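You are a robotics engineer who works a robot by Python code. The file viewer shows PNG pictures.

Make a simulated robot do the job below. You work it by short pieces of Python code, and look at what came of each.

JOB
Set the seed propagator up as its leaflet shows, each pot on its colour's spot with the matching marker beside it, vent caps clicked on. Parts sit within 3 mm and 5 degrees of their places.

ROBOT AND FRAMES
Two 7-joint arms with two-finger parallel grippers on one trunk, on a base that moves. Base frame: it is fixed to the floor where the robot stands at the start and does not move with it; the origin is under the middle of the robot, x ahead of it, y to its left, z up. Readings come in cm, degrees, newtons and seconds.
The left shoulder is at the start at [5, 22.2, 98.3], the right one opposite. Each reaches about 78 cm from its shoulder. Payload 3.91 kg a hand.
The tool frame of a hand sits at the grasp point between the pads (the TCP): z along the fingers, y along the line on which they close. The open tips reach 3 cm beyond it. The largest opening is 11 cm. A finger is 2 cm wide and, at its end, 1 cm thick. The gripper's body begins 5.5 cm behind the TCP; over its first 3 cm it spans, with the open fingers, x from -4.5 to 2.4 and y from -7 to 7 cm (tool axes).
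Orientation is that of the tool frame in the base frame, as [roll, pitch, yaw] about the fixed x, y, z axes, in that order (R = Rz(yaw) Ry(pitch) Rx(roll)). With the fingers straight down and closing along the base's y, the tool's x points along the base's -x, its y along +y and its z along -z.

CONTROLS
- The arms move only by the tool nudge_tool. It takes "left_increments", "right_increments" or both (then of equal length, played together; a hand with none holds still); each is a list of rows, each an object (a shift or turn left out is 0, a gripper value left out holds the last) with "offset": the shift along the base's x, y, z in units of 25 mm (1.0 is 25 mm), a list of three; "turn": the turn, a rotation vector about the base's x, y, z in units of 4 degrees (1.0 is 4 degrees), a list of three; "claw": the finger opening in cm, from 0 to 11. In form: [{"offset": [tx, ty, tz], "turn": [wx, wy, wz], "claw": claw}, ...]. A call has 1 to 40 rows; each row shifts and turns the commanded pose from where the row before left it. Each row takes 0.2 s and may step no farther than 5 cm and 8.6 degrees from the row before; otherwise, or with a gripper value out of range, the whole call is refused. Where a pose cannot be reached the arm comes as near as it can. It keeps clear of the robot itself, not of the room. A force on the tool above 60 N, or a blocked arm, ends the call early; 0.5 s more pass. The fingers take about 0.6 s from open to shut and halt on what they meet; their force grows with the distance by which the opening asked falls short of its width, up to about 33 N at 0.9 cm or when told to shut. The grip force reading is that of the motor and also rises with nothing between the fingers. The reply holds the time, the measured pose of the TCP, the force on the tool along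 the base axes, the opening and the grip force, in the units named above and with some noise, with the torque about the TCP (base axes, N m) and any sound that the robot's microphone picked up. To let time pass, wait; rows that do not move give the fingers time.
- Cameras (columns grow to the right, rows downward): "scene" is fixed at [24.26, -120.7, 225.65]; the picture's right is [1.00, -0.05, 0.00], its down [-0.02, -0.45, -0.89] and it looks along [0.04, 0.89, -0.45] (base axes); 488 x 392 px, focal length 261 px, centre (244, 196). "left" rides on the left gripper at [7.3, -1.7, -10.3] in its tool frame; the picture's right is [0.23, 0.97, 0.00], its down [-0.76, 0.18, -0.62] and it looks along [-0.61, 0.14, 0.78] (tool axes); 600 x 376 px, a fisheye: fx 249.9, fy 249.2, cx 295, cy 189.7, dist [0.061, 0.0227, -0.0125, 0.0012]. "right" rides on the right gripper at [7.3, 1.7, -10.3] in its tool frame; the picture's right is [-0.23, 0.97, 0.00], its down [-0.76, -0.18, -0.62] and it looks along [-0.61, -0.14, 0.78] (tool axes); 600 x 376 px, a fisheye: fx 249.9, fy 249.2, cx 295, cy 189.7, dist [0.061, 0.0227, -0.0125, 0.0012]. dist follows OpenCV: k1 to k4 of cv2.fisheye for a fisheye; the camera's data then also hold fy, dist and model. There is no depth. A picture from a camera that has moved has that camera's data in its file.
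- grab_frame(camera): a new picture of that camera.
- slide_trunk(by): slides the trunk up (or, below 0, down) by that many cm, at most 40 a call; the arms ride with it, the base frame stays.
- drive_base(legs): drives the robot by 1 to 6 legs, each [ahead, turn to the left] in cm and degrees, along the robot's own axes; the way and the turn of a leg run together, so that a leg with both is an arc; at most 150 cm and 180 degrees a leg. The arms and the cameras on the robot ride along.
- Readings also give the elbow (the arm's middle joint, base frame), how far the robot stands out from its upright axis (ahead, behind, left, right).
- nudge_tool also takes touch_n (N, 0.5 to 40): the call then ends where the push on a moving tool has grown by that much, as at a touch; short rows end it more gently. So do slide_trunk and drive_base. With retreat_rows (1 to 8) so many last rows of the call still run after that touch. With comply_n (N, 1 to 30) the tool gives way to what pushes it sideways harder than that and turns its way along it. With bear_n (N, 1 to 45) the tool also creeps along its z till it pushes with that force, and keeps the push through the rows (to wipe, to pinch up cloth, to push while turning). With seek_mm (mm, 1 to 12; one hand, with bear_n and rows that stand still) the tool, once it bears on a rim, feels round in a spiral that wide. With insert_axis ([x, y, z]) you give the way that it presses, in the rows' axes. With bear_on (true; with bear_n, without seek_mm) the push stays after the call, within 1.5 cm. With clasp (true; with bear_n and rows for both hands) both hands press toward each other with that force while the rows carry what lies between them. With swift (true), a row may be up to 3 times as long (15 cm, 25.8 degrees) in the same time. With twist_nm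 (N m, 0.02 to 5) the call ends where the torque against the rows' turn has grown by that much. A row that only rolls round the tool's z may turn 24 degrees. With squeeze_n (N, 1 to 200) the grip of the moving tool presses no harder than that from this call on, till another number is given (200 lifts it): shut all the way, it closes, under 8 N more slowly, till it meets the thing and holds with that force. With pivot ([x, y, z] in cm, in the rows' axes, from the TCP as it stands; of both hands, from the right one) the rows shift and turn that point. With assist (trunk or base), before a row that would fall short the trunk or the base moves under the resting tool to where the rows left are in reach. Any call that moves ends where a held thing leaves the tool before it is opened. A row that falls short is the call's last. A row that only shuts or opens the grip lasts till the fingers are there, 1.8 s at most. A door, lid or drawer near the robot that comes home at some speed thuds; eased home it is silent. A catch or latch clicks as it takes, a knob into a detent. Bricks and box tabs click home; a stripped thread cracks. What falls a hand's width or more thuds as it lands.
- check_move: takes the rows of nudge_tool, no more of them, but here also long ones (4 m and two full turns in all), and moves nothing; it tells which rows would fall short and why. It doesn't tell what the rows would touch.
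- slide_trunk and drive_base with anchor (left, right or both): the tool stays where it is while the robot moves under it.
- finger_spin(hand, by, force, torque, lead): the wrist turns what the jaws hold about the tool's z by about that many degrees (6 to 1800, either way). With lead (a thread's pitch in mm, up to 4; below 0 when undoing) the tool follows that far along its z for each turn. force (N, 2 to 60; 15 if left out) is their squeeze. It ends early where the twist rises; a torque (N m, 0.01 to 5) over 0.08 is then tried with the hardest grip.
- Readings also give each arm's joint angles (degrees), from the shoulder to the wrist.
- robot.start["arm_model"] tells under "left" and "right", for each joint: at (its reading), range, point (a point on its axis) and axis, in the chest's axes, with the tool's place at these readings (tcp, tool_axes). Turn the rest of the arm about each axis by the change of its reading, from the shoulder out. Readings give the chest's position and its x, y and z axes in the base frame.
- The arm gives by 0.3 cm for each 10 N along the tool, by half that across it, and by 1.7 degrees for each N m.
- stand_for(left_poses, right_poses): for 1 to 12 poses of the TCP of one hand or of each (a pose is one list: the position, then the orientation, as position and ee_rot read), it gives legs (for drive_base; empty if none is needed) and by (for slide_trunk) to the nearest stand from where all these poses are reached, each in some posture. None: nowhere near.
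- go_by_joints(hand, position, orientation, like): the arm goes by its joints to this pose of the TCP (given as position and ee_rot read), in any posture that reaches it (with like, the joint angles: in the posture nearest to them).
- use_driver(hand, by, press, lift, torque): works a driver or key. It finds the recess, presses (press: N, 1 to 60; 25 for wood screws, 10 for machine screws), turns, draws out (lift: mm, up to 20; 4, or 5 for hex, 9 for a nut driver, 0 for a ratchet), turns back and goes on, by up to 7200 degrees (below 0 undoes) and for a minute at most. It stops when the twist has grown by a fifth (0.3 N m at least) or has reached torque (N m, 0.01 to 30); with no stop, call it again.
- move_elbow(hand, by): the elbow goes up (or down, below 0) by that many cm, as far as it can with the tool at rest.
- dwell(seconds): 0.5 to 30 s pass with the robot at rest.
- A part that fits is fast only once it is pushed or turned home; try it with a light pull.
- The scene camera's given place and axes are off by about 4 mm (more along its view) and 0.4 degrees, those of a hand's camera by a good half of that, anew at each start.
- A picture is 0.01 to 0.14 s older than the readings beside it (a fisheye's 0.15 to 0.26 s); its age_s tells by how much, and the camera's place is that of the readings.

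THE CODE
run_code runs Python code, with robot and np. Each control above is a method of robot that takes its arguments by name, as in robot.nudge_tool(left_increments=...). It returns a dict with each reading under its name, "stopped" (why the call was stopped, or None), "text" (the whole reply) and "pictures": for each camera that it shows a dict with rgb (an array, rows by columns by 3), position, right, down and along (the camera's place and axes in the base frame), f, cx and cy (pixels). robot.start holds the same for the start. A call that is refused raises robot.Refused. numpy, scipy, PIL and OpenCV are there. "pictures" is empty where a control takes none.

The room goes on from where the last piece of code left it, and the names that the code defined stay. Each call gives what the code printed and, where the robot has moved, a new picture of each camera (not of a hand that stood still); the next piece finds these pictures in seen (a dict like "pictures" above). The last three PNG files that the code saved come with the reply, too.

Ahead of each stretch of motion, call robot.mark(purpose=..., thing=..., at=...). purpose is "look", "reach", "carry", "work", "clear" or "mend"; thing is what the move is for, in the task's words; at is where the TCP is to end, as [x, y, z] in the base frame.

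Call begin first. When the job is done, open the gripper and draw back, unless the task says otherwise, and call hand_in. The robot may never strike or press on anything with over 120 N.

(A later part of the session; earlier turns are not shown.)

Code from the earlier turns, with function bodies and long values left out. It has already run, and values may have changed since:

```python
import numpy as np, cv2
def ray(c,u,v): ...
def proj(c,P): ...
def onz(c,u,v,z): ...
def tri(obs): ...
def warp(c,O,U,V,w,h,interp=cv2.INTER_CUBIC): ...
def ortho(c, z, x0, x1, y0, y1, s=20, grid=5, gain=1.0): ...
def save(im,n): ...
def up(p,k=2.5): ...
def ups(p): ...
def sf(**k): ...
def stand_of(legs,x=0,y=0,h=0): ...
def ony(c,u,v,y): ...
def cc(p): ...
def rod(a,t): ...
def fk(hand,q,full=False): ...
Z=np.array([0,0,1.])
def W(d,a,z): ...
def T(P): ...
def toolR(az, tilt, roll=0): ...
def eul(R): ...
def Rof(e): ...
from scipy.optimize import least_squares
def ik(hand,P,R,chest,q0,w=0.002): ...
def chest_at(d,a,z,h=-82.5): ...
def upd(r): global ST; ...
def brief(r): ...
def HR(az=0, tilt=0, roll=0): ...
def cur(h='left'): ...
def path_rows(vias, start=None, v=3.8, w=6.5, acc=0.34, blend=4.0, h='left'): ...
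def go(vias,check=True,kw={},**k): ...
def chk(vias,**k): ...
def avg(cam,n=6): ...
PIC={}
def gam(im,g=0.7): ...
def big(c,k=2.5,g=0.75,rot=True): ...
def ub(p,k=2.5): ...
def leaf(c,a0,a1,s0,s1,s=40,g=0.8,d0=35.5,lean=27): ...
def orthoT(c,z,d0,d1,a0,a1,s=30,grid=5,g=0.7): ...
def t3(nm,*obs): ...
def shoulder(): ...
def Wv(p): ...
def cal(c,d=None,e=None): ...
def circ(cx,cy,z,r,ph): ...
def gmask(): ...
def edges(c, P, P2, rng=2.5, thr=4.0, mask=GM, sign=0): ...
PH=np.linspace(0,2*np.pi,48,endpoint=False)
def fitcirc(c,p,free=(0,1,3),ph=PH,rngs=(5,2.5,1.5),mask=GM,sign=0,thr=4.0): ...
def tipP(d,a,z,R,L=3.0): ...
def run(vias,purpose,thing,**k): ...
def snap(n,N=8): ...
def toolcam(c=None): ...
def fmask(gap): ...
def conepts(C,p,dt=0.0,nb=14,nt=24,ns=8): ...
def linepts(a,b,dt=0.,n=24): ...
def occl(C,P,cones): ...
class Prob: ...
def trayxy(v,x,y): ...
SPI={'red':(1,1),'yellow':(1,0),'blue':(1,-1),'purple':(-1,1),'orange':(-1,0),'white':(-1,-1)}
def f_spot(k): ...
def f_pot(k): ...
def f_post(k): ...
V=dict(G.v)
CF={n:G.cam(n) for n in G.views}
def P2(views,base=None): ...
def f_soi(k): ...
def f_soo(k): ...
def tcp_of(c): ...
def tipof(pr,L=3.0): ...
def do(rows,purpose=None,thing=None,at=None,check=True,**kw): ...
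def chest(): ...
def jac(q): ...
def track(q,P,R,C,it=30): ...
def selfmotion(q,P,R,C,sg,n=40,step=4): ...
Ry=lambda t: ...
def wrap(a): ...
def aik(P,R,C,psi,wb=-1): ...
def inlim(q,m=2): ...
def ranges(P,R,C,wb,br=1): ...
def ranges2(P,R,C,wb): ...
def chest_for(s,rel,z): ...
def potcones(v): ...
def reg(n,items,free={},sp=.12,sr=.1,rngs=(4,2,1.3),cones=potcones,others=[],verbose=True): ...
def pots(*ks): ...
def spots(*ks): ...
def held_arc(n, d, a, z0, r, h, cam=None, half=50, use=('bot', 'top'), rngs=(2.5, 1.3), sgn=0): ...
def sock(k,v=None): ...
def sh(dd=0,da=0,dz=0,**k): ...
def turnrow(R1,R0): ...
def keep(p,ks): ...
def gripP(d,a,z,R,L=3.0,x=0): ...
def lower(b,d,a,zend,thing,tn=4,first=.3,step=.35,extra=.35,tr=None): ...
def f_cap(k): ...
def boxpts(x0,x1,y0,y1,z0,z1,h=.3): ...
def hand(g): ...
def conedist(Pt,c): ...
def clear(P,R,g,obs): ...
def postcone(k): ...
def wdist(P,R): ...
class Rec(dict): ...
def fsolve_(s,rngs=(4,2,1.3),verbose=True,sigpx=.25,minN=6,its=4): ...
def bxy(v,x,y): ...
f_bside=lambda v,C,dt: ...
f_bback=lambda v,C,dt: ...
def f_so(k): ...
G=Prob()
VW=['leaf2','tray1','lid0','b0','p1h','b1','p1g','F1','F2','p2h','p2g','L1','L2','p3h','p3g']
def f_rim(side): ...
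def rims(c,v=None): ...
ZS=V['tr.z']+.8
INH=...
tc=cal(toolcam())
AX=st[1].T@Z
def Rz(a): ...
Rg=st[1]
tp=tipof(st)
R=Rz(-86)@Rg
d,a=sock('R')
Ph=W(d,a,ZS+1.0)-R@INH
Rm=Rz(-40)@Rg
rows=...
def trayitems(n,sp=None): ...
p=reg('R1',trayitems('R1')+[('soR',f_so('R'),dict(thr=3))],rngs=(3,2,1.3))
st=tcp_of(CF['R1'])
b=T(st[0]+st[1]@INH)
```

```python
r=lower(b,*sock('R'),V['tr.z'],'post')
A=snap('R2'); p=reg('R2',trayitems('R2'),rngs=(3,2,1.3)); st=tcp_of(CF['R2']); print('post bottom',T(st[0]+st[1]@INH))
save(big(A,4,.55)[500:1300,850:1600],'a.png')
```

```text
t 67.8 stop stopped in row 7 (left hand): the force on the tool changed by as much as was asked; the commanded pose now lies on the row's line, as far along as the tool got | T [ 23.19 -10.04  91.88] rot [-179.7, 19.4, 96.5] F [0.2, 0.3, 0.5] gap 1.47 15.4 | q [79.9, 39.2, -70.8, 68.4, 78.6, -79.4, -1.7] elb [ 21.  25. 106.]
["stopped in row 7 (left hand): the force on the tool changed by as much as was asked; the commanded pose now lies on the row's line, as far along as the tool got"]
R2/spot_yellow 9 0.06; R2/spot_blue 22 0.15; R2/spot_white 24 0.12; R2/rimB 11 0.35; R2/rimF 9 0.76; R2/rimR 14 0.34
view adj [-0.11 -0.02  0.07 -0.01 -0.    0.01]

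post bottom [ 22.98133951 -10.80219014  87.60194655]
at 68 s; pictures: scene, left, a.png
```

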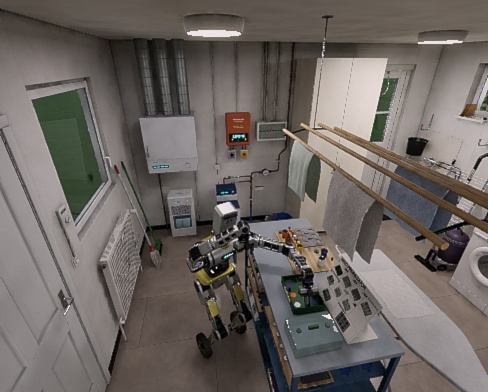

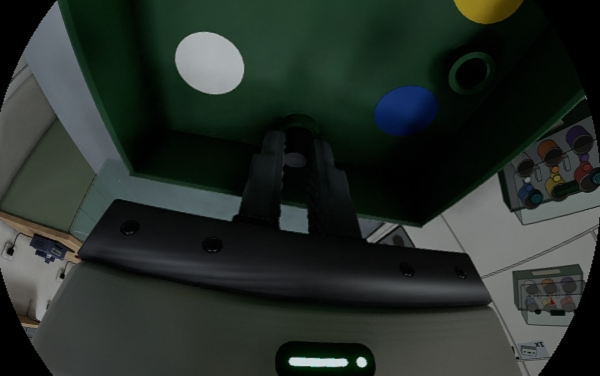

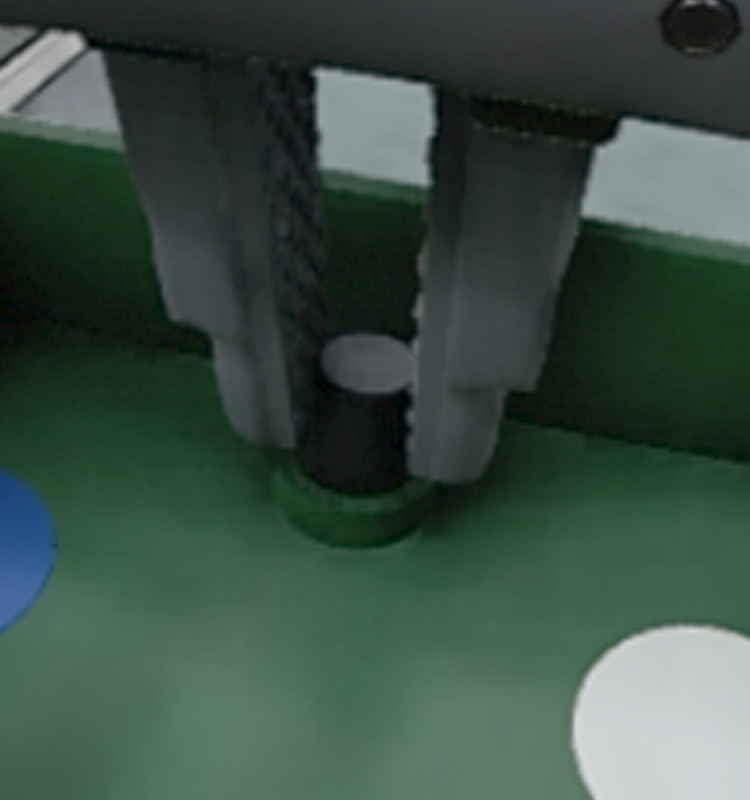

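```python
st=tcp_of(CF['R2']); tp=tipof(st)
obs=potcones(V)
for az,ti in((22,26),(23,27),(25,27)):
    R=HR(az,ti);P=gripP(V['post4.d'],V['post4.a'],88.3,R,x=.1); print('p4',az,ti,wdist(P,R),clear(P,R,2.4,obs))
R=HR(23,27); u=np.array([np.cos(np.radians(23)),np.sin(np.radians(23))])
Ph=tipP(V['post4.d']-1.0*u[0],V['post4.a']-1.0*u[1],96,R); print(wdist(Ph,R))
Rm=HR(-25,22)
rows=path_rows([(tipP(tp[0],tp[1]+.8,96,st[1]),st[1]),(tipP(35,15,99,Rm),Rm),(tipP(55,26.5,98,HR(18,27)),HR(18,27)),(Ph,R)],start=st,blend=3.5)
if 'every row' in robot.check_move(left_increments=rows)['text']:
    r=do([{'claw':2.4}],'clear','post',st[0])
r=do(rows,'reach','post',Ph)
A=snap('p4h'); p=reg('p4h',pots('white','blue')+[('post4',f_post('post4')),('cap1',f_cap('cap1')),('bside',f_bside),('bback',f_bback)],{'post4.d':(None,.3),'post4.a':(None,.3)},rngs=(3,2,1.3)); save(p.draw('p4h'),'a.png')
```

```text
p4 22 26 57.9 {'fing': ('blue', 0.58), 'body': ('blue', 1.32), 'cam': ('white', 1.61)}
p4 23 27 57.7 {'fing': ('blue', 0.65), 'body': ('blue', 1.23), 'cam': ('white', 1.38)}
p4 25 27 57.9 {'fing': ('blue', 0.75), 'body': ('blue', 1.26), 'cam': ('white', 1.38)}
57.1
t 68.3 stop None | T [ 23.06 -10.18  91.82] rot [-179.7, 19.4, 96.4] F [0.0, 0.4, 0.6] gap 2.37 0.2 | q [80.0, 38.9, -70.8, 68.1, 78.6, -79.4, -1.8] elb [ 21.  25. 106.]
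t 73.6 stop None | T [57.61 27.7  98.66] rot [179.8, 26.8, -149.3] F [-0.3, 0.5, -0.1] gap 2.37 0.0 | q [87.7, 64.1, -66.0, 34.0, 49.7, -84.9, 52.3] elb [ 24.  37. 111.]
p4h/blue 50 0.39; p4h/post4 26 0.10; p4h/cap1 24 0.14; p4h/bback 21 0.34
view adj [-0.11  0.09  0.06  0.02 -0.1  -0.1 ]
post4.d=59.71(0.02), post4.a=28.66(0.02)
at 74 s; pictures: scene, left, a.png
```

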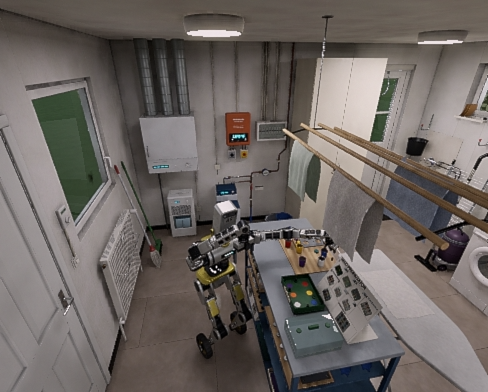

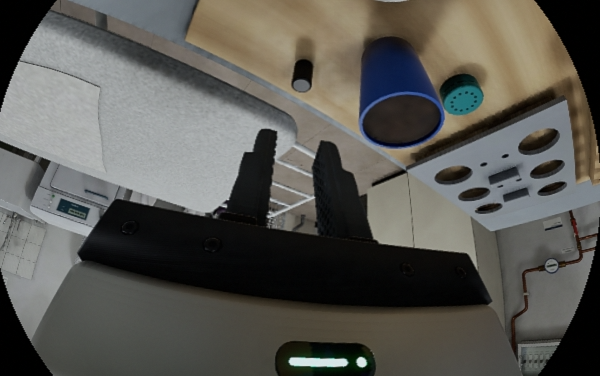

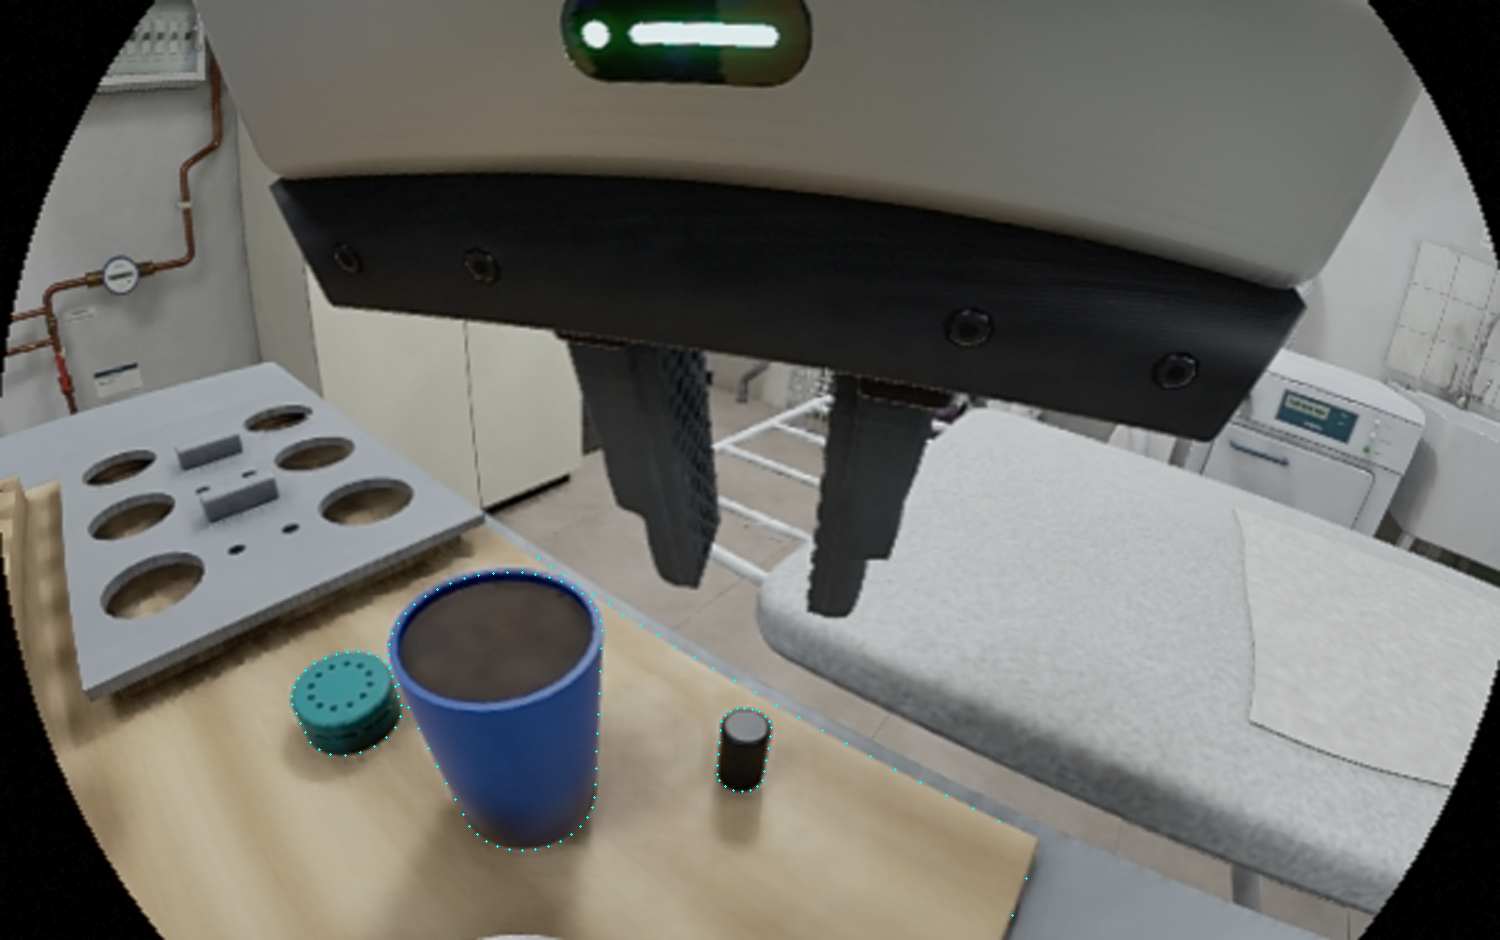

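```python
keep(p,['post4.d','post4.a'])
st=tcp_of(CF['p4h']); R=HR(23,27); Pg=gripP(V['post4.d'],V['post4.a'],88.25,R,x=.05)
rows=path_rows([(Pg+3*Z,R),(Pg,R)],start=st,v=1.8,w=5)
r=do(rows,'reach','post',Pg,touch_n=3)
if r and r['stopped'] is None:
    r=do([{'claw':0.0}])
A=snap('p4g'); p=reg('p4g',pots('blue','white')+[('cap1',f_cap('cap1')),('bside',f_bside),('bback',f_bback)],rngs=(3,2,1.3))
st=tcp_of(CF['p4g']); print(tipof(st))
p.add('p4g','post4',f_post('post4')); save(p.draw('p4g'),'a.png')
```

```text
t 77.8 stop None | T [58.59 27.99 90.85] rot [-179.8, 27.0, -149.5] F [0.6, -0.8, -0.5] gap 2.37 0.0 | q [76.4, 62.1, -63.5, 28.8, 53.2, -74.2, 53.0] elb [ 24.  36. 108.]
t 78.8 stop None | T [58.66 28.01 90.87] rot [-179.8, 27.0, -149.5] F [-0.8, 0.0, -0.2] gap 1.52 15.8 | q [76.3, 62.2, -63.4, 28.8, 53.2, -74.2, 52.9] elb [ 24.  36. 108.]
p4g/blue 21 0.23; p4g/cap1 24 0.23
view adj [ 0.08  0.14 -0.01  0.02  0.02 -0.  ]

[59.83014311 28.67929012 88.15669385]
at 79 s; pictures: scene, left, a.png
```

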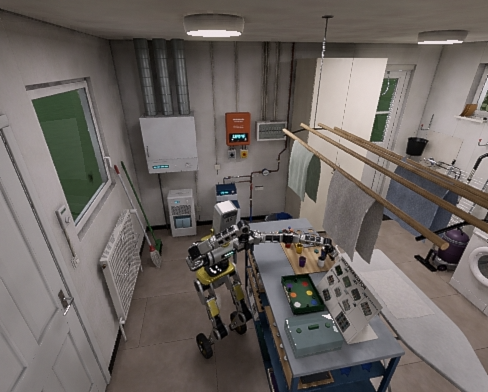

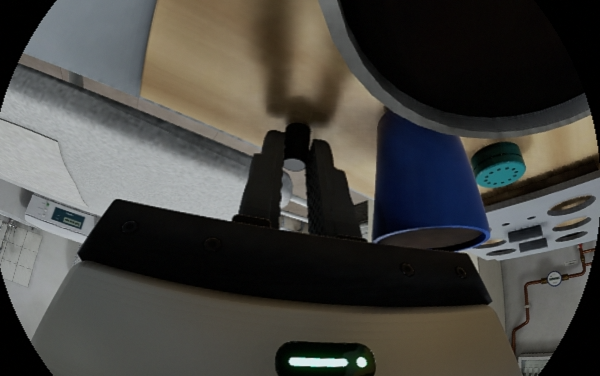

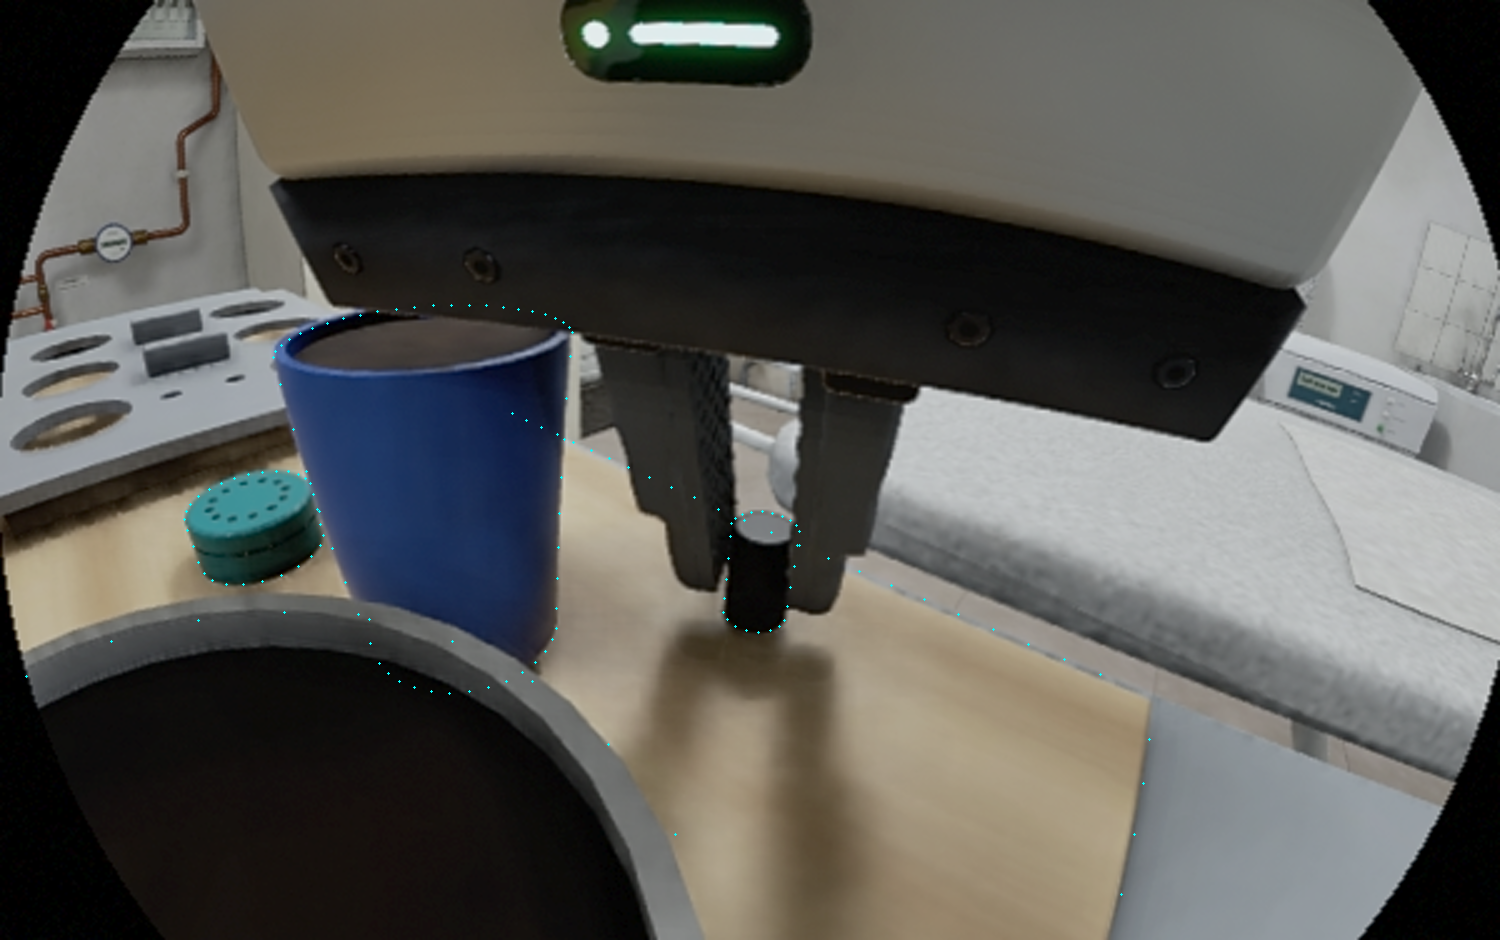

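```python
pp=held_arc('p4g',V['post4.d'],V['post4.a'],V['bz'],V['post.r'],V['post.h'],half=55)
INH=st[1].T@(W(pp[0],pp[1],V['bz'])-st[0]); AX=st[1].T@Z; print(INH)
Rg=st[1]; tp=tipof(st); R=Rz(-26)@Rg; d,a=sock('B'); Ph=W(d,a,ZS+1.0)-R@INH
Rm=Rz(-14)@Rg
rows=path_rows([(tipP(tp[0]-1.3*u[0],tp[1]-1.3*u[1],98,Rg),Rg),(tipP(36,15,98.5,Rm),Rm),(tipP(d-.6,a+.3,96,R),R),(Ph,R)],start=st,blend=2.8)
r=do(rows,'carry','post',Ph)
A=snap('B1'); p=reg('B1',trayitems('B1')+[('soB',f_so('B'),dict(thr=3))],rngs=(3,2,1.3)); save(p.draw('B1'),'a.png')
st=tcp_of(CF['B1']); b=T(st[0]+st[1]@INH); print('post bottom',b,'target',sock('B'),st[1]@AX)
pp=held_arc('B1',b[0],b[1],b[2],V['post.r'],V['post.h'],use=('top',),half=70)
```

```text
arc fit [59.66 28.65] 28 [ 0.   0.5  0.3  0.2  0.3 -0.   0.1 -0.  -0.1 -0.   0.   0.2  0.1  0.1
  0.1  0.3  0.4  0.5  0.8  0.8  0.9  1.1  1.   1.   1.   0.5  0.4  0. ]
[0.75645378 0.04247138 4.12633436]
t 83.0 stop None | T [29.11 -3.76 93.58] rot [-179.7, 27.1, -175.3] F [-0.4, -0.1, -0.1] gap 1.52 15.7 | q [80.4, 40.8, -73.0, 76.1, 52.9, -98.6, 88.8] elb [ 21.  25. 107.]
B1/spot_red 24 0.36; B1/spot_yellow 24 0.11; B1/spot_blue 21 0.18; B1/rimB 17 0.24; B1/rimL 13 0.37; B1/rimR 14 0.36; B1/soB 14 0.16
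view adj [-0.06  0.05 -0.05  0.09 -0.03  0.  ]

post bottom [30.21716097 -3.74521771 89.46255581] target (np.float64(30.202050624796094), np.float64(-3.6889066552644683)) [-0.00201862  0.00183375  0.99999628]
arc fit [30.29 -3.68] 13 [-0.7 -0.1 -0.  -0.1  0.1  0.   0.2  0.3  0.1 -0.1 -0.7 -1.1 -0.9]
at 83 s; pictures: scene, left, a.png
```

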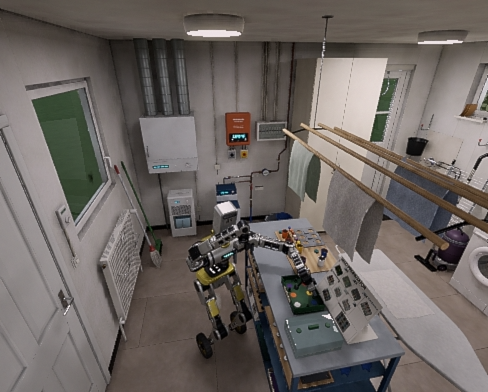

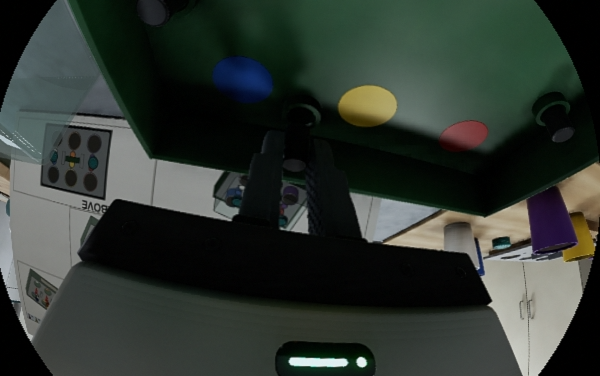

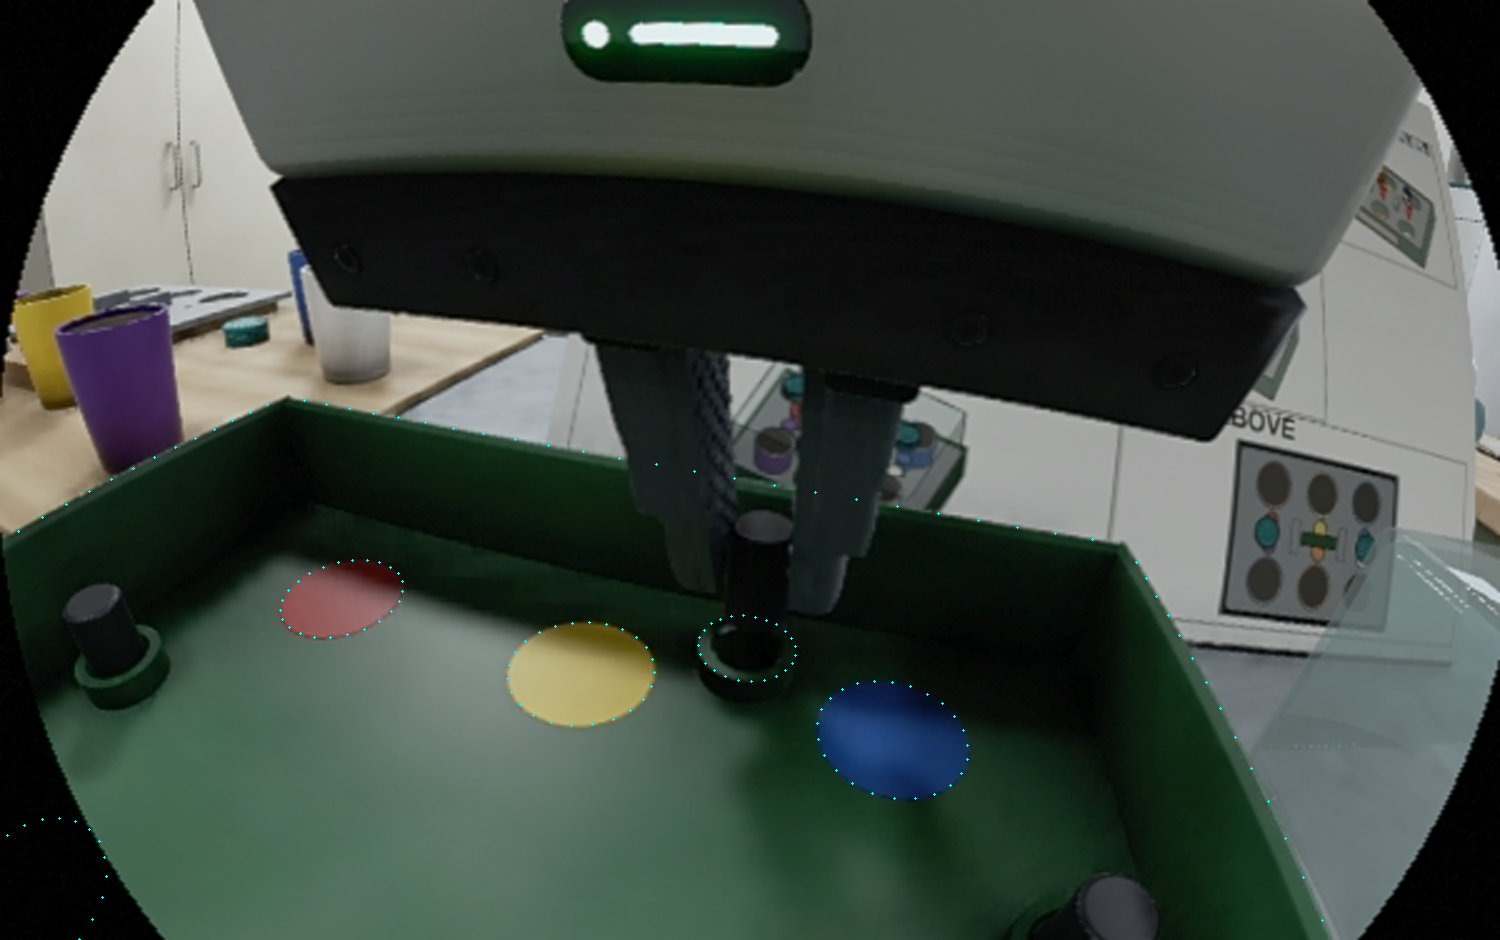

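```python
b[0]+=.03
r=lower(b,*sock('B'),V['tr.z'],'post')
A=snap('B2'); p=reg('B2',trayitems('B2'),rngs=(3,2,1.3)); st=tcp_of(CF['B2']); print('post bottom',T(st[0]+st[1]@INH))
save(big(A,4,.55)[500:1300,850:1600],'a.png')
# plate model
def plxy(v,x,y):
    t=np.radians(v['pl.t']); return v['pl.d']+x*np.cos(t)-y*np.sin(t), v['pl.a']+x*np.sin(t)+y*np.cos(t)
def f_phole(i,j): return lambda v,C,dt: circ(*plxy(v,i*5.6,j*8.0),v['pl.z'],v['pl.r'],PH[::2]+dt)
def f_mhole(i,j): return lambda v,C,dt: circ(*plxy(v,i*v['pl.mx'],j*8.0),v['pl.z'],v['pl.mr'],PH[::4]+dt)
def f_pedge(side):
    def f(v,C,dt):
        X,Y,z=v['pl.X'],v['pl.Y'],v['pl.z']
        a,b={'B':((X,-Y+.5),(X,Y-.5)),'F':((-X,-Y+.5),(-X,Y-.5)),'L':((-X+.5,Y),(X-.5,Y)),'R':((-X+.5,-Y),(X-.5,-Y))}[side]
        return linepts([*plxy(v,*a),z],[*plxy(v,*b),z],dt)
    return f
c=CF['p2h']
for z in(88,88.5,89):
    print(z,[np.round(T(onz(c,*ub(q),z))[:2],2) for q in((406,581),(417,534),(121,601),(143,559),(524,745),(541,422))])
```

```text
t 85.0 stop stopped in row 7 (left hand): the force on the tool changed by as much as was asked; the commanded pose now lies on the row's line, as far along as the tool got | T [28.95 -3.72 91.65] rot [-179.7, 27.1, -175.3] F [-0.2, 0.4, 0.9] gap 1.52 15.4 | q [77.9, 40.9, -73.5, 76.2, 51.9, -96.3, 89.9] elb [ 21.  25. 106.]
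["stopped in row 7 (left hand): the force on the tool changed by as much as was asked; the commanded pose now lies on the row's line, as far along as the tool got"]
B2/spot_red 24 0.27; B2/spot_yellow 24 0.14; B2/spot_blue 21 0.20; B2/rimB 15 0.31; B2/rimL 12 0.25; B2/rimR 12 0.52
view adj [ 0.13  0.03  0.01  0.1  -0.03 -0.03]

post bottom [30.12359241 -3.7072406  87.6246197 ]
88 [array([51.87, 52.2 ]), array([54.81, 52.2 ]), array([51.92, 68.78]), array([54.81, 68.83]), array([43.5 , 46.42]), array([62.93, 46.47])]
88.5 [array([51.43, 51.93]), array([54.29, 51.94]), array([51.47, 68.12]), array([54.29, 68.16]), array([43.26, 46.3 ]), array([62.22, 46.34])]
89 [array([50.98, 51.67]), array([53.77, 51.67]), array([51.03, 67.46]), array([53.77, 67.5 ]), array([43.01, 46.17]), array([61.51, 46.21])]
at 85 s; pictures: scene, left, a.png
```

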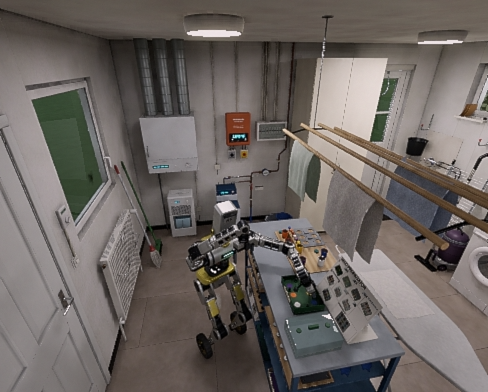

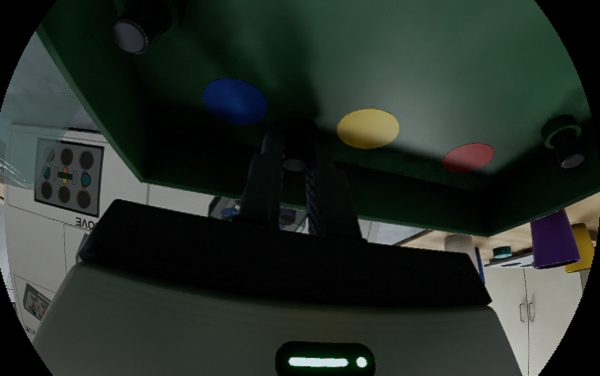

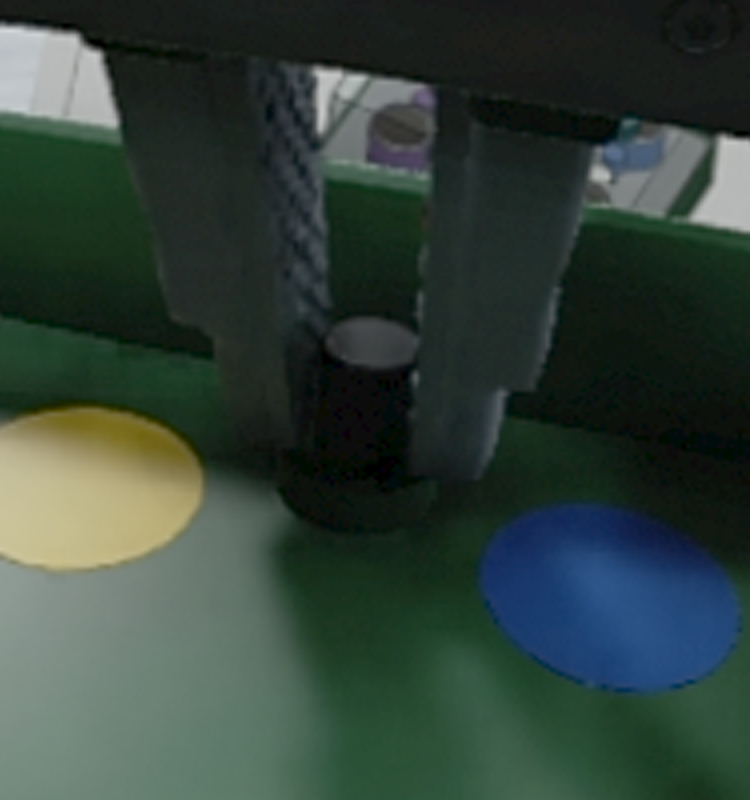

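```python
V.update({'pl.d':52.7,'pl.a':59.87,'pl.t':0,'pl.z':88.66,'pl.r':2.47,'pl.mx':1.42,'pl.mr':.42,'pl.X':9.45,'pl.Y':13.55})
vs=['p2h','p2g','p3h','p4h','p3g','p1h','b1']
S=P2(vs); S.cones=potcones
for k in('pl.d','pl.a','pl.t','pl.z','pl.r','pl.mx','pl.mr','pl.X','pl.Y'): S.par(k,V[k])
for v in vs:
    for i in(1,-1):
        for j in(1,0,-1):
            S.add(v,f'h{i}{j}',f_phole(i,j),thr=6)
            if v in('p2h','p2g','p3h','p4h'): S.add(v,f'm{i}{j}',f_mhole(i,j),thr=6)
    S.add(v,'eB',f_pedge('B'))
for v in('p2h','p2g'): S.add(v,'eF',f_pedge('F'))
for v in('p2h','p2g','p4h'): S.add(v,'eR',f_pedge('R'))
S.solve((2.5,1.5,1.2));S.show()
save(S.draw('p2h',5,(370,50,600,230)),'a.png');save(S.draw('p4h',5,(390,80,600,250)),'b.png');save(S.draw('p2g',5,(400,60,600,270)),'c.png')
```

```text
p2h/h11 24 0.70; p2h/m11 11 0.74; p2h/h10 24 0.51; p2h/m10 12 0.65; p2h/h1-1 24 0.42; p2h/m1-1 12 0.42; p2h/h-11 19 0.63; p2h/m-11 12 0.72; p2h/h-10 24 0.38; p2h/m-10 12 0.45; p2h/h-1-1 24 0.25; p2h/m-1-1 12 0.26; p2h/eB 22 0.74; p3h/h10 12 0.78; p3h/h1-1 20 0.91; p3h/eB 9 1.01; p4h/h11 16 0.28; p4h/h10 17 0.36; p4h/m10 10 0.14; p4h/h1-1 18 0.55; p4h/m1-1 9 0.70; p4h/h-11 15 0.49; p4h/h-10 14 0.45; p4h/m-10 10 0.35; p4h/h-1-1 14 0.57; p4h/m-1-1 9 0.62; p4h/eB 8 1.11; p3g/h10 14 0.71; p3g/h1-1 24 0.72; p3g/eB 15 1.04; p1h/h-11 9 0.33; p1h/h-10 8 0.39; b1/h-11 14 0.44; b1/h-10 9 0.43; b1/h-1-1 8 0.50; p2h/eF 18 0.06; p2h/eR 24 0.15; p4h/eR 24 0.17
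pl.d=52.77(0.01), pl.a=59.95(0.01), pl.t=0.02(0.05), pl.z=88.51(0.01), pl.r=2.52(0.01), pl.mx=1.40(0.02), pl.mr=0.39(0.01), pl.X=9.53(0.01), pl.Y=13.63(0.01)
at 85 s; pictures: a.png, b.png, c.png
```

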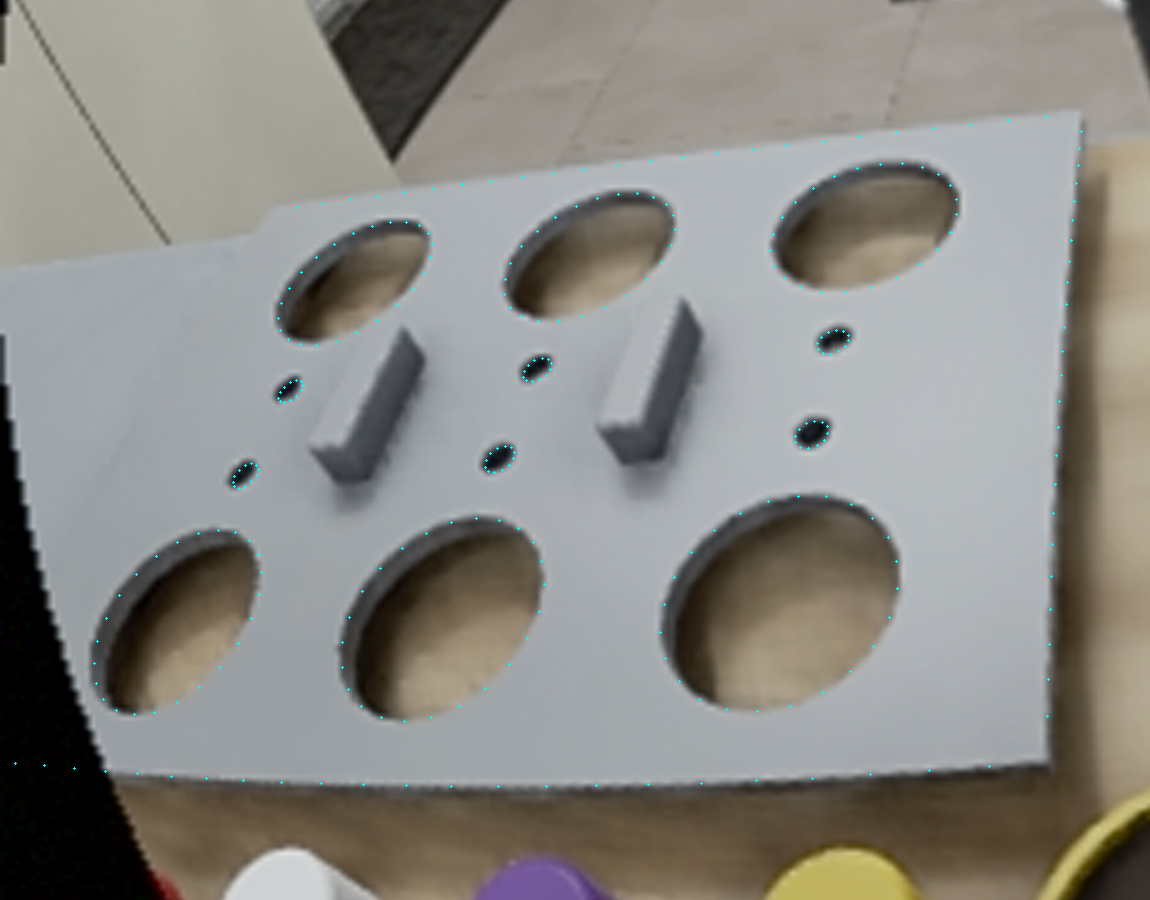

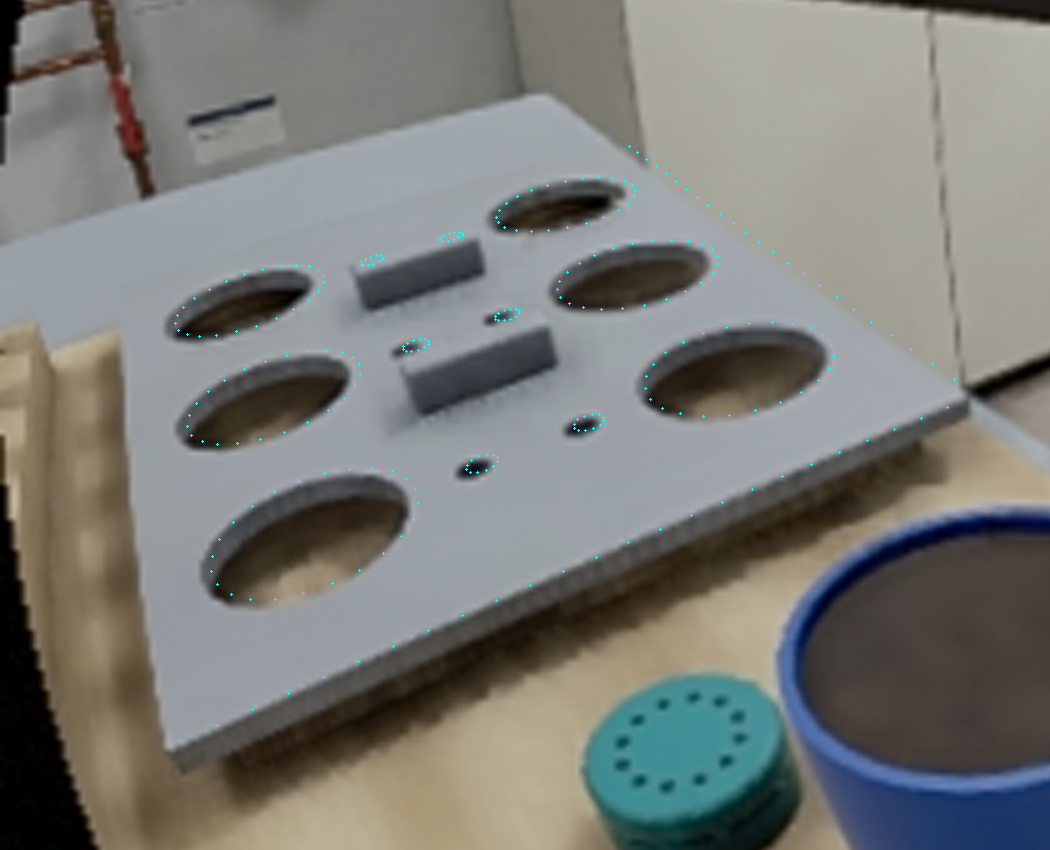

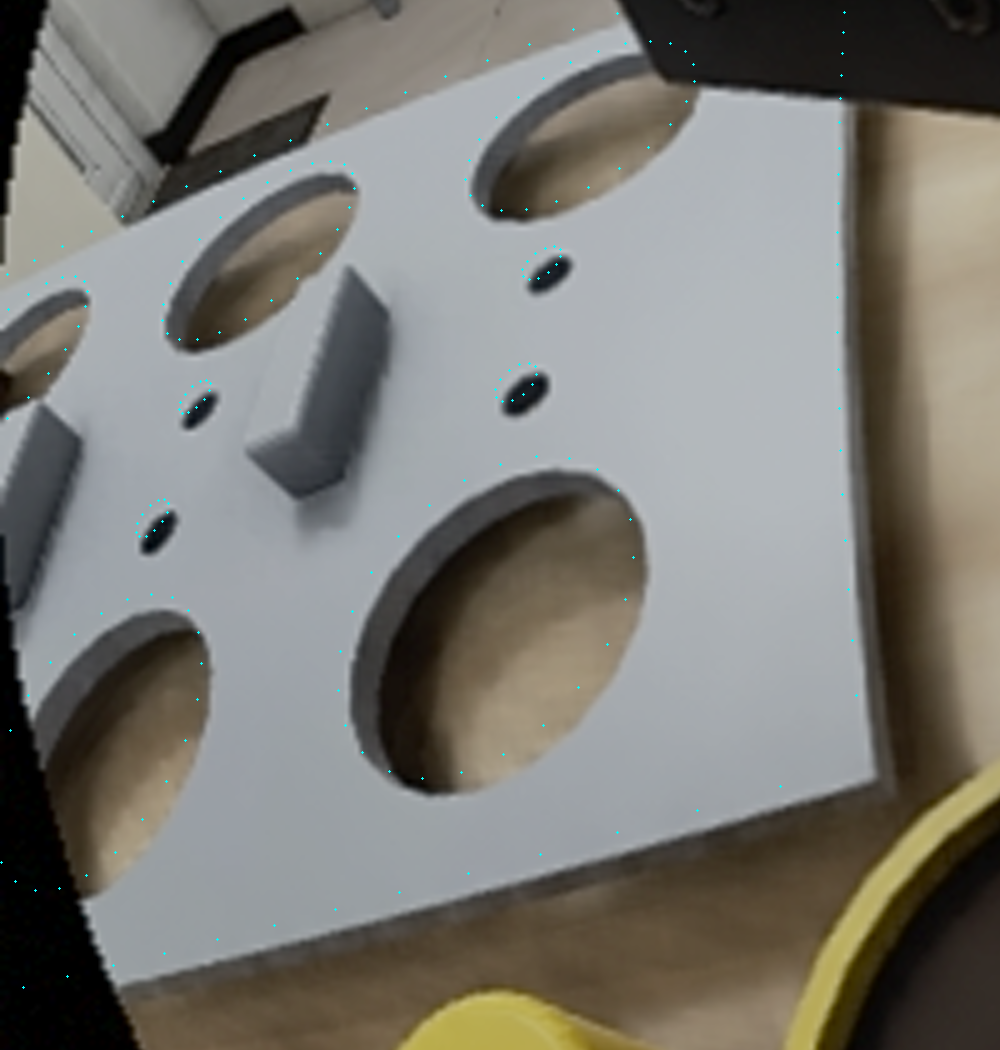

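```python
V.update({'pl.hx':5.6,'pl.hy':8.0})
def f_phole(i,j): return lambda v,C,dt: circ(*plxy(v,i*v['pl.hx'],j*v['pl.hy']),v['pl.z'],v['pl.r'],PH[::2]+dt)
def f_mhole(i,j): return lambda v,C,dt: circ(*plxy(v,i*v['pl.mx'],j*v['pl.hy']),v['pl.z'],v['pl.mr'],PH[::4]+dt)
for n in('R1','R2','p4h','p4g','B1','B2'): G.view(n,sp=.08,sr=.08); VW.append(n)
for k in('pl.d','pl.a','pl.t','pl.z','pl.r','pl.mx','pl.mr','pl.X','pl.Y'): G.par(k,S.v[k])
G.par('pl.hx',5.6,0);G.par('pl.hy',8,0)
G.items=[it for it in G.items if not(it[0] in('p2h','p2g','p3h','p3g') and it[1] in('yellow','white') and it[0]!='p2h') and not (it[0]=='p2h' and it[1]=='yellow')]
G.items+=S.items
G.items=[(v,n,(f_phole(int(n[1:3]) if n[1]=='-' else 1,int(n[3:]) if n[1]=='-' else int(n[2:])) if n[0]=='h' else f),s_,t_) for v,n,f,s_,t_ in G.items]
for v in('R1','R2','B1','B2'):
    for it in trayitems(v): G.add(v,it[0],it[1],**(it[2] if len(it)>2 else {}))
for v in('p4h','p4g'):
    G.add(v,'blue',f_pot('blue'));G.add(v,'cap1',f_cap('cap1'))
G.add('p4h','post4',f_post('post4'));G.add('B1','purple',f_pot('purple'))
for i in range(6): G.v[f'p2g.{i}']=0
for k in('pot.r1','pot.r0','pot.h'): G.sig[k]=0
G.solve((3,2.5,2,1.5),verbose=False)
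G.sig['pl.hx']=G.sig['pl.hy']=None
G.solve((1.3,1.2));G.show()
for n in VW: print(n,np.round([G.v[f'{n}.{i}'] for i in range(6)],2))
save(G.draw('p2h',5,(370,50,600,230)),'a.png');save(G.draw('p4h',5,(390,80,600,250)),'b.png');save(G.draw('p2g',5,(400,60,600,270)),'c.png')
```

```text
leaf2/spot_red 24 0.06; leaf2/spot_yellow 24 0.07; leaf2/spot_blue 24 0.16; leaf2/purple 53 0.13; leaf2/red 14 0.10; leaf2/white 43 0.24; leaf2/blue 31 0.15; leaf2/yellow0 27 0.37; tray1/spot_red 24 0.06; tray1/spot_yellow 24 0.12; tray1/spot_purple 24 0.24; tray1/spot_orange 24 0.08; tray1/spot_white 24 0.14; tray1/red 53 0.17; tray1/orange 40 0.12; tray1/yellow0 15 0.15; lid0/spot_blue 12 0.19; b0/spot_red 24 0.16; b0/spot_yellow 24 0.14; b0/spot_blue 8 0.13; b0/spot_purple 13 0.20; b0/purple 54 0.12; b0/orange 23 0.18; b0/yellow0 27 0.17; p1h/purple 51 0.21; p1h/red 49 0.25; p1h/orange 48 0.21; p1h/white 14 0.13; p1h/yellow0 30 0.32; b1/spot_red 24 0.22; b1/purple 40 0.29; b1/red 49 0.19; b1/orange 41 0.18; b1/white 7 0.17; b1/yellow0 32 0.24; p1g/purple 51 0.19; p1g/red 39 0.20; p1g/orange 42 0.12; F1/spot_purple 11 0.47; F1/spot_orange 19 0.07; F1/spot_white 24 0.15; F1/red 51 0.21; F1/orange 25 0.25; F1/yellow 15 0.20; F2/spot_purple 11 0.61; F2/spot_orange 18 0.06; F2/spot_white 24 0.14; F2/red 53 0.24; F2/orange 17 0.35; F2/yellow 13 0.20; p2h/purple 45 0.36; p2h/white 49 0.26; p2h/blue 18 0.25; p2g/purple 35 0.19; L1/spot_red 10 0.10; L1/spot_purple 24 0.20; L2/spot_red 10 0.12; L2/spot_purple 24 0.18; p3h/blue 50 0.28; p3g/blue 28 0.23; leaf2/post1 26 0.12; tray1/post1 26 0.13; b0/post1 26 0.09; p1h/post1 26 0.08; b1/post1 26 0.08; p2h/post2 26 0.11; leaf2/post3 19 0.08; p3h/post3 26 0.06; p3h/post4 26 0.10; leaf2/cap1 21 0.09; p3h/cap1 30 0.11; p3g/cap1 30 0.08; p1h/bside 10 0.11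; b1/bside 14 0.14; p2h/bside 8 0.04; p3h/bside 8 0.09; p3h/bback 17 0.13; p3g/bback 6 0.14; leaf2/rimB 24 0.33; leaf2/rimL 15 0.12; tray1/rimB 18 0.18; tray1/rimL 18 0.18; tray1/rimR 20 0.11; lid0/rimB 6 0.12; b0/rimB 17 0.05; b1/rimB 8 0.38; F1/rimL 9 0.31; F1/rimR 18 0.08; F2/rimL 7 0.06; F2/rimR 16 0.04; L1/rimB 6 0.13; L1/rimF 7 0.06; p2h/h11 24 0.08; p2h/m11 12 0.11; p2h/h10 24 0.06; p2h/m10 12 0.06; p2h/h1-1 24 0.10; p2h/m1-1 12 0.11; p2h/h-11 19 0.09; p2h/m-11 12 0.08; p2h/h-10 24 0.09; p2h/m-10 12 0.11; p2h/h-1-1 24 0.08; p2h/m-1-1 12 0.06; p2h/eB 24 0.07; p2g/h11 10 0.06; p2g/h10 24 0.06; p2g/m10 12 0.06; p2g/h1-1 17 0.11; p2g/m1-1 12 0.08; p2g/h-10 14 0.09; p2g/m-10 12 0.08; p2g/h-1-1 24 0.12; p2g/m-1-1 12 0.10; p2g/eB 16 0.08; p3h/h11 11 0.15; p3h/h10 24 0.08; p3h/m10 7 0.08; p3h/h1-1 24 0.10; p3h/m1-1 12 0.08; p3h/m-1-1 12 0.13; p3h/eB 24 0.15; p4h/h11 24 0.15; p4h/h10 24 0.12; p4h/m10 12 0.20; p4h/h1-1 24 0.09; p4h/m1-1 12 0.03; p4h/h-11 24 0.07; p4h/h-10 24 0.07; p4h/m-10 12 0.12; p4h/h-1-1 23 0.08; p4h/m-1-1 12 0.05; p4h/eB 24 0.15; p3g/h10 12 0.06; p3g/h1-1 24 0.13; p3g/eB 18 0.12; p1h/h-11 9 0.11; p1h/h-10 6 0.11; b1/h-11 15 0.10; b1/h-10 9 0.21; b1/h-1-1 7 0.10; p2h/eF 18 0.05; p2g/eF 10 0.04; p2h/eR 24 0.15; p2g/eR 15 0.18; p4h/eR 24 0.07; R1/spot_blue 22 0.13; R1/spot_white 24 0.13; R1/rimB 11 0.18; R1/rimF 8 0.23; R1/rimR 15 0.50; R2/spot_yellow 9 0.06; R2/spot_blue 22 0.12; R2/spot_white 24 0.14; R2/rimB 11 0.37; R2/rimF 9 0.22; R2/rimR 13 0.25; B1/spot_red 24 0.38; B1/spot_yellow 24 0.10; B1/spot_blue 21 0.17; B1/rimB 17 0.29; B1/rimL 11 0.18; B1/rimR 14 0.36; B2/spot_red 24 0.24; B2/spot_yellow 24 0.14; B2/spot_blue 21 0.19; B2/rimB 16 0.33; B2/rimL 10 0.28; B2/rimR 13 0.42; p4h/blue 49 0.36; p4h/cap1 24 0.10; p4g/blue 20 0.22; p4g/cap1 24 0.16;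 p4h/post4 26 0.08; B1/purple 52 0.16
cal0=-0.01(0.03), cal1=0.04(0.07), cal2=0.41(0.06), cal3=0.13(0.03), cal4=0.01(0.04), cal5=0.08(0.04), tr.d=23.33(0.03), tr.a=0.40(0.03), tr.t=-1.30(0.05), tr.z=87.50(0.09), sp.x=5.59(0.01), sp.y=7.99(0.01), sp.r=1.89(0.00), bz=86.77(0.09), post.r=0.78(0.00), post.h=2.42(0.02), post1.d=31.74(0.04), post1.a=40.96(0.04), purple.d=34.08(0.03), purple.a=27.08(0.03), yellow.d=37.52(0.11), yellow.a=42.43(0.16), red.d=30.79(0.04), red.a=50.78(0.04), orange.d=32.38(0.05), orange.a=64.29(0.04), white.d=48.13(0.04), white.a=24.57(0.04), blue.d=54.58(0.04), blue.a=33.13(0.04), post2.d=43.13(0.04), post2.a=38.43(0.04), post3.d=56.81(0.04), post3.a=24.98(0.04), post4.d=59.81(0.04), post4.a=28.54(0.05), cap1.d=51.82(0.04), cap1.a=40.10(0.04), cap.r=1.83(0.01), cap.h=1.51(0.02), yellow0.d=37.15(0.04), yellow0.a=35.32(0.04), bd.a0=18.83(0.04), bd.t=0.07(0.08), bd.W=37.01(0.04), tr.X=9.83(0.02), tr.Y=13.83(0.02), tr.h=4.05(0.01), pl.d=52.69(0.05), pl.a=59.73(0.05), pl.t=0.21(0.06), pl.z=88.51(0.09), pl.r=2.50(0.00), pl.mx=1.40(0.01), pl.mr=0.41(0.00), pl.X=9.52(0.01), pl.Y=13.53(0.01), pl.hx=5.60(0.01), pl.hy=8.00(0.01)
leaf2 [ 0.    0.07 -0.03 -0.05 -0.02  0.04]
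tray1 [ 0.08 -0.04  0.02 -0.1  -0.07  0.02]
lid0 [-0.02  0.03  0.    0.02  0.01  0.02]
b0 [-0.   -0.04  0.03 -0.02  0.01  0.07]
p1h [-0.05  0.03 -0.02  0.    0.11 -0.06]
b1 [-0.08  0.08  0.    0.02 -0.01  0.15]
p1g [-0.   -0.01 -0.06  0.08  0.02  0.04]
F1 [ 0.02 -0.09  0.03  0.01  0.    0.01]
F2 [-0.07  0.01 -0.06  0.02  0.06 -0.  ]
p2h [-0.08 -0.02  0.03 -0.21  0.05  0.11]
p2g [ 0.09 -0.05  0.08  0.03 -0.09 -0.03]
L1 [ 0.03 -0.03  0.01 -0.02 -0.02 -0.02]
L2 [ 0.02  0.03 -0.08  0.02 -0.01 -0.04]
p3h [-0.03 -0.   -0.02  0.15  0.08 -0.07]
p3g [ 0.14 -0.06  0.03  0.02 -0.03  0.04]
R1 [ 0.02 -0.03  0.08 -0.04 -0.07  0.  ]
R2 [-0.05  0.    0.03 -0.02  0.    0.02]
p4h [-0.11  0.03  0.05 -0.04 -0.05 -0.29]
p4g [ 0.12  0.05 -0.02  0.01  0.02  0.  ]
B1 [-0.1   0.05 -0.09  0.03  0.01 -0.01]
B2 [ 0.09  0.01 -0.03  0.05 -0.02 -0.03]
at 85 s; pictures: a.png, b.png, c.png
```

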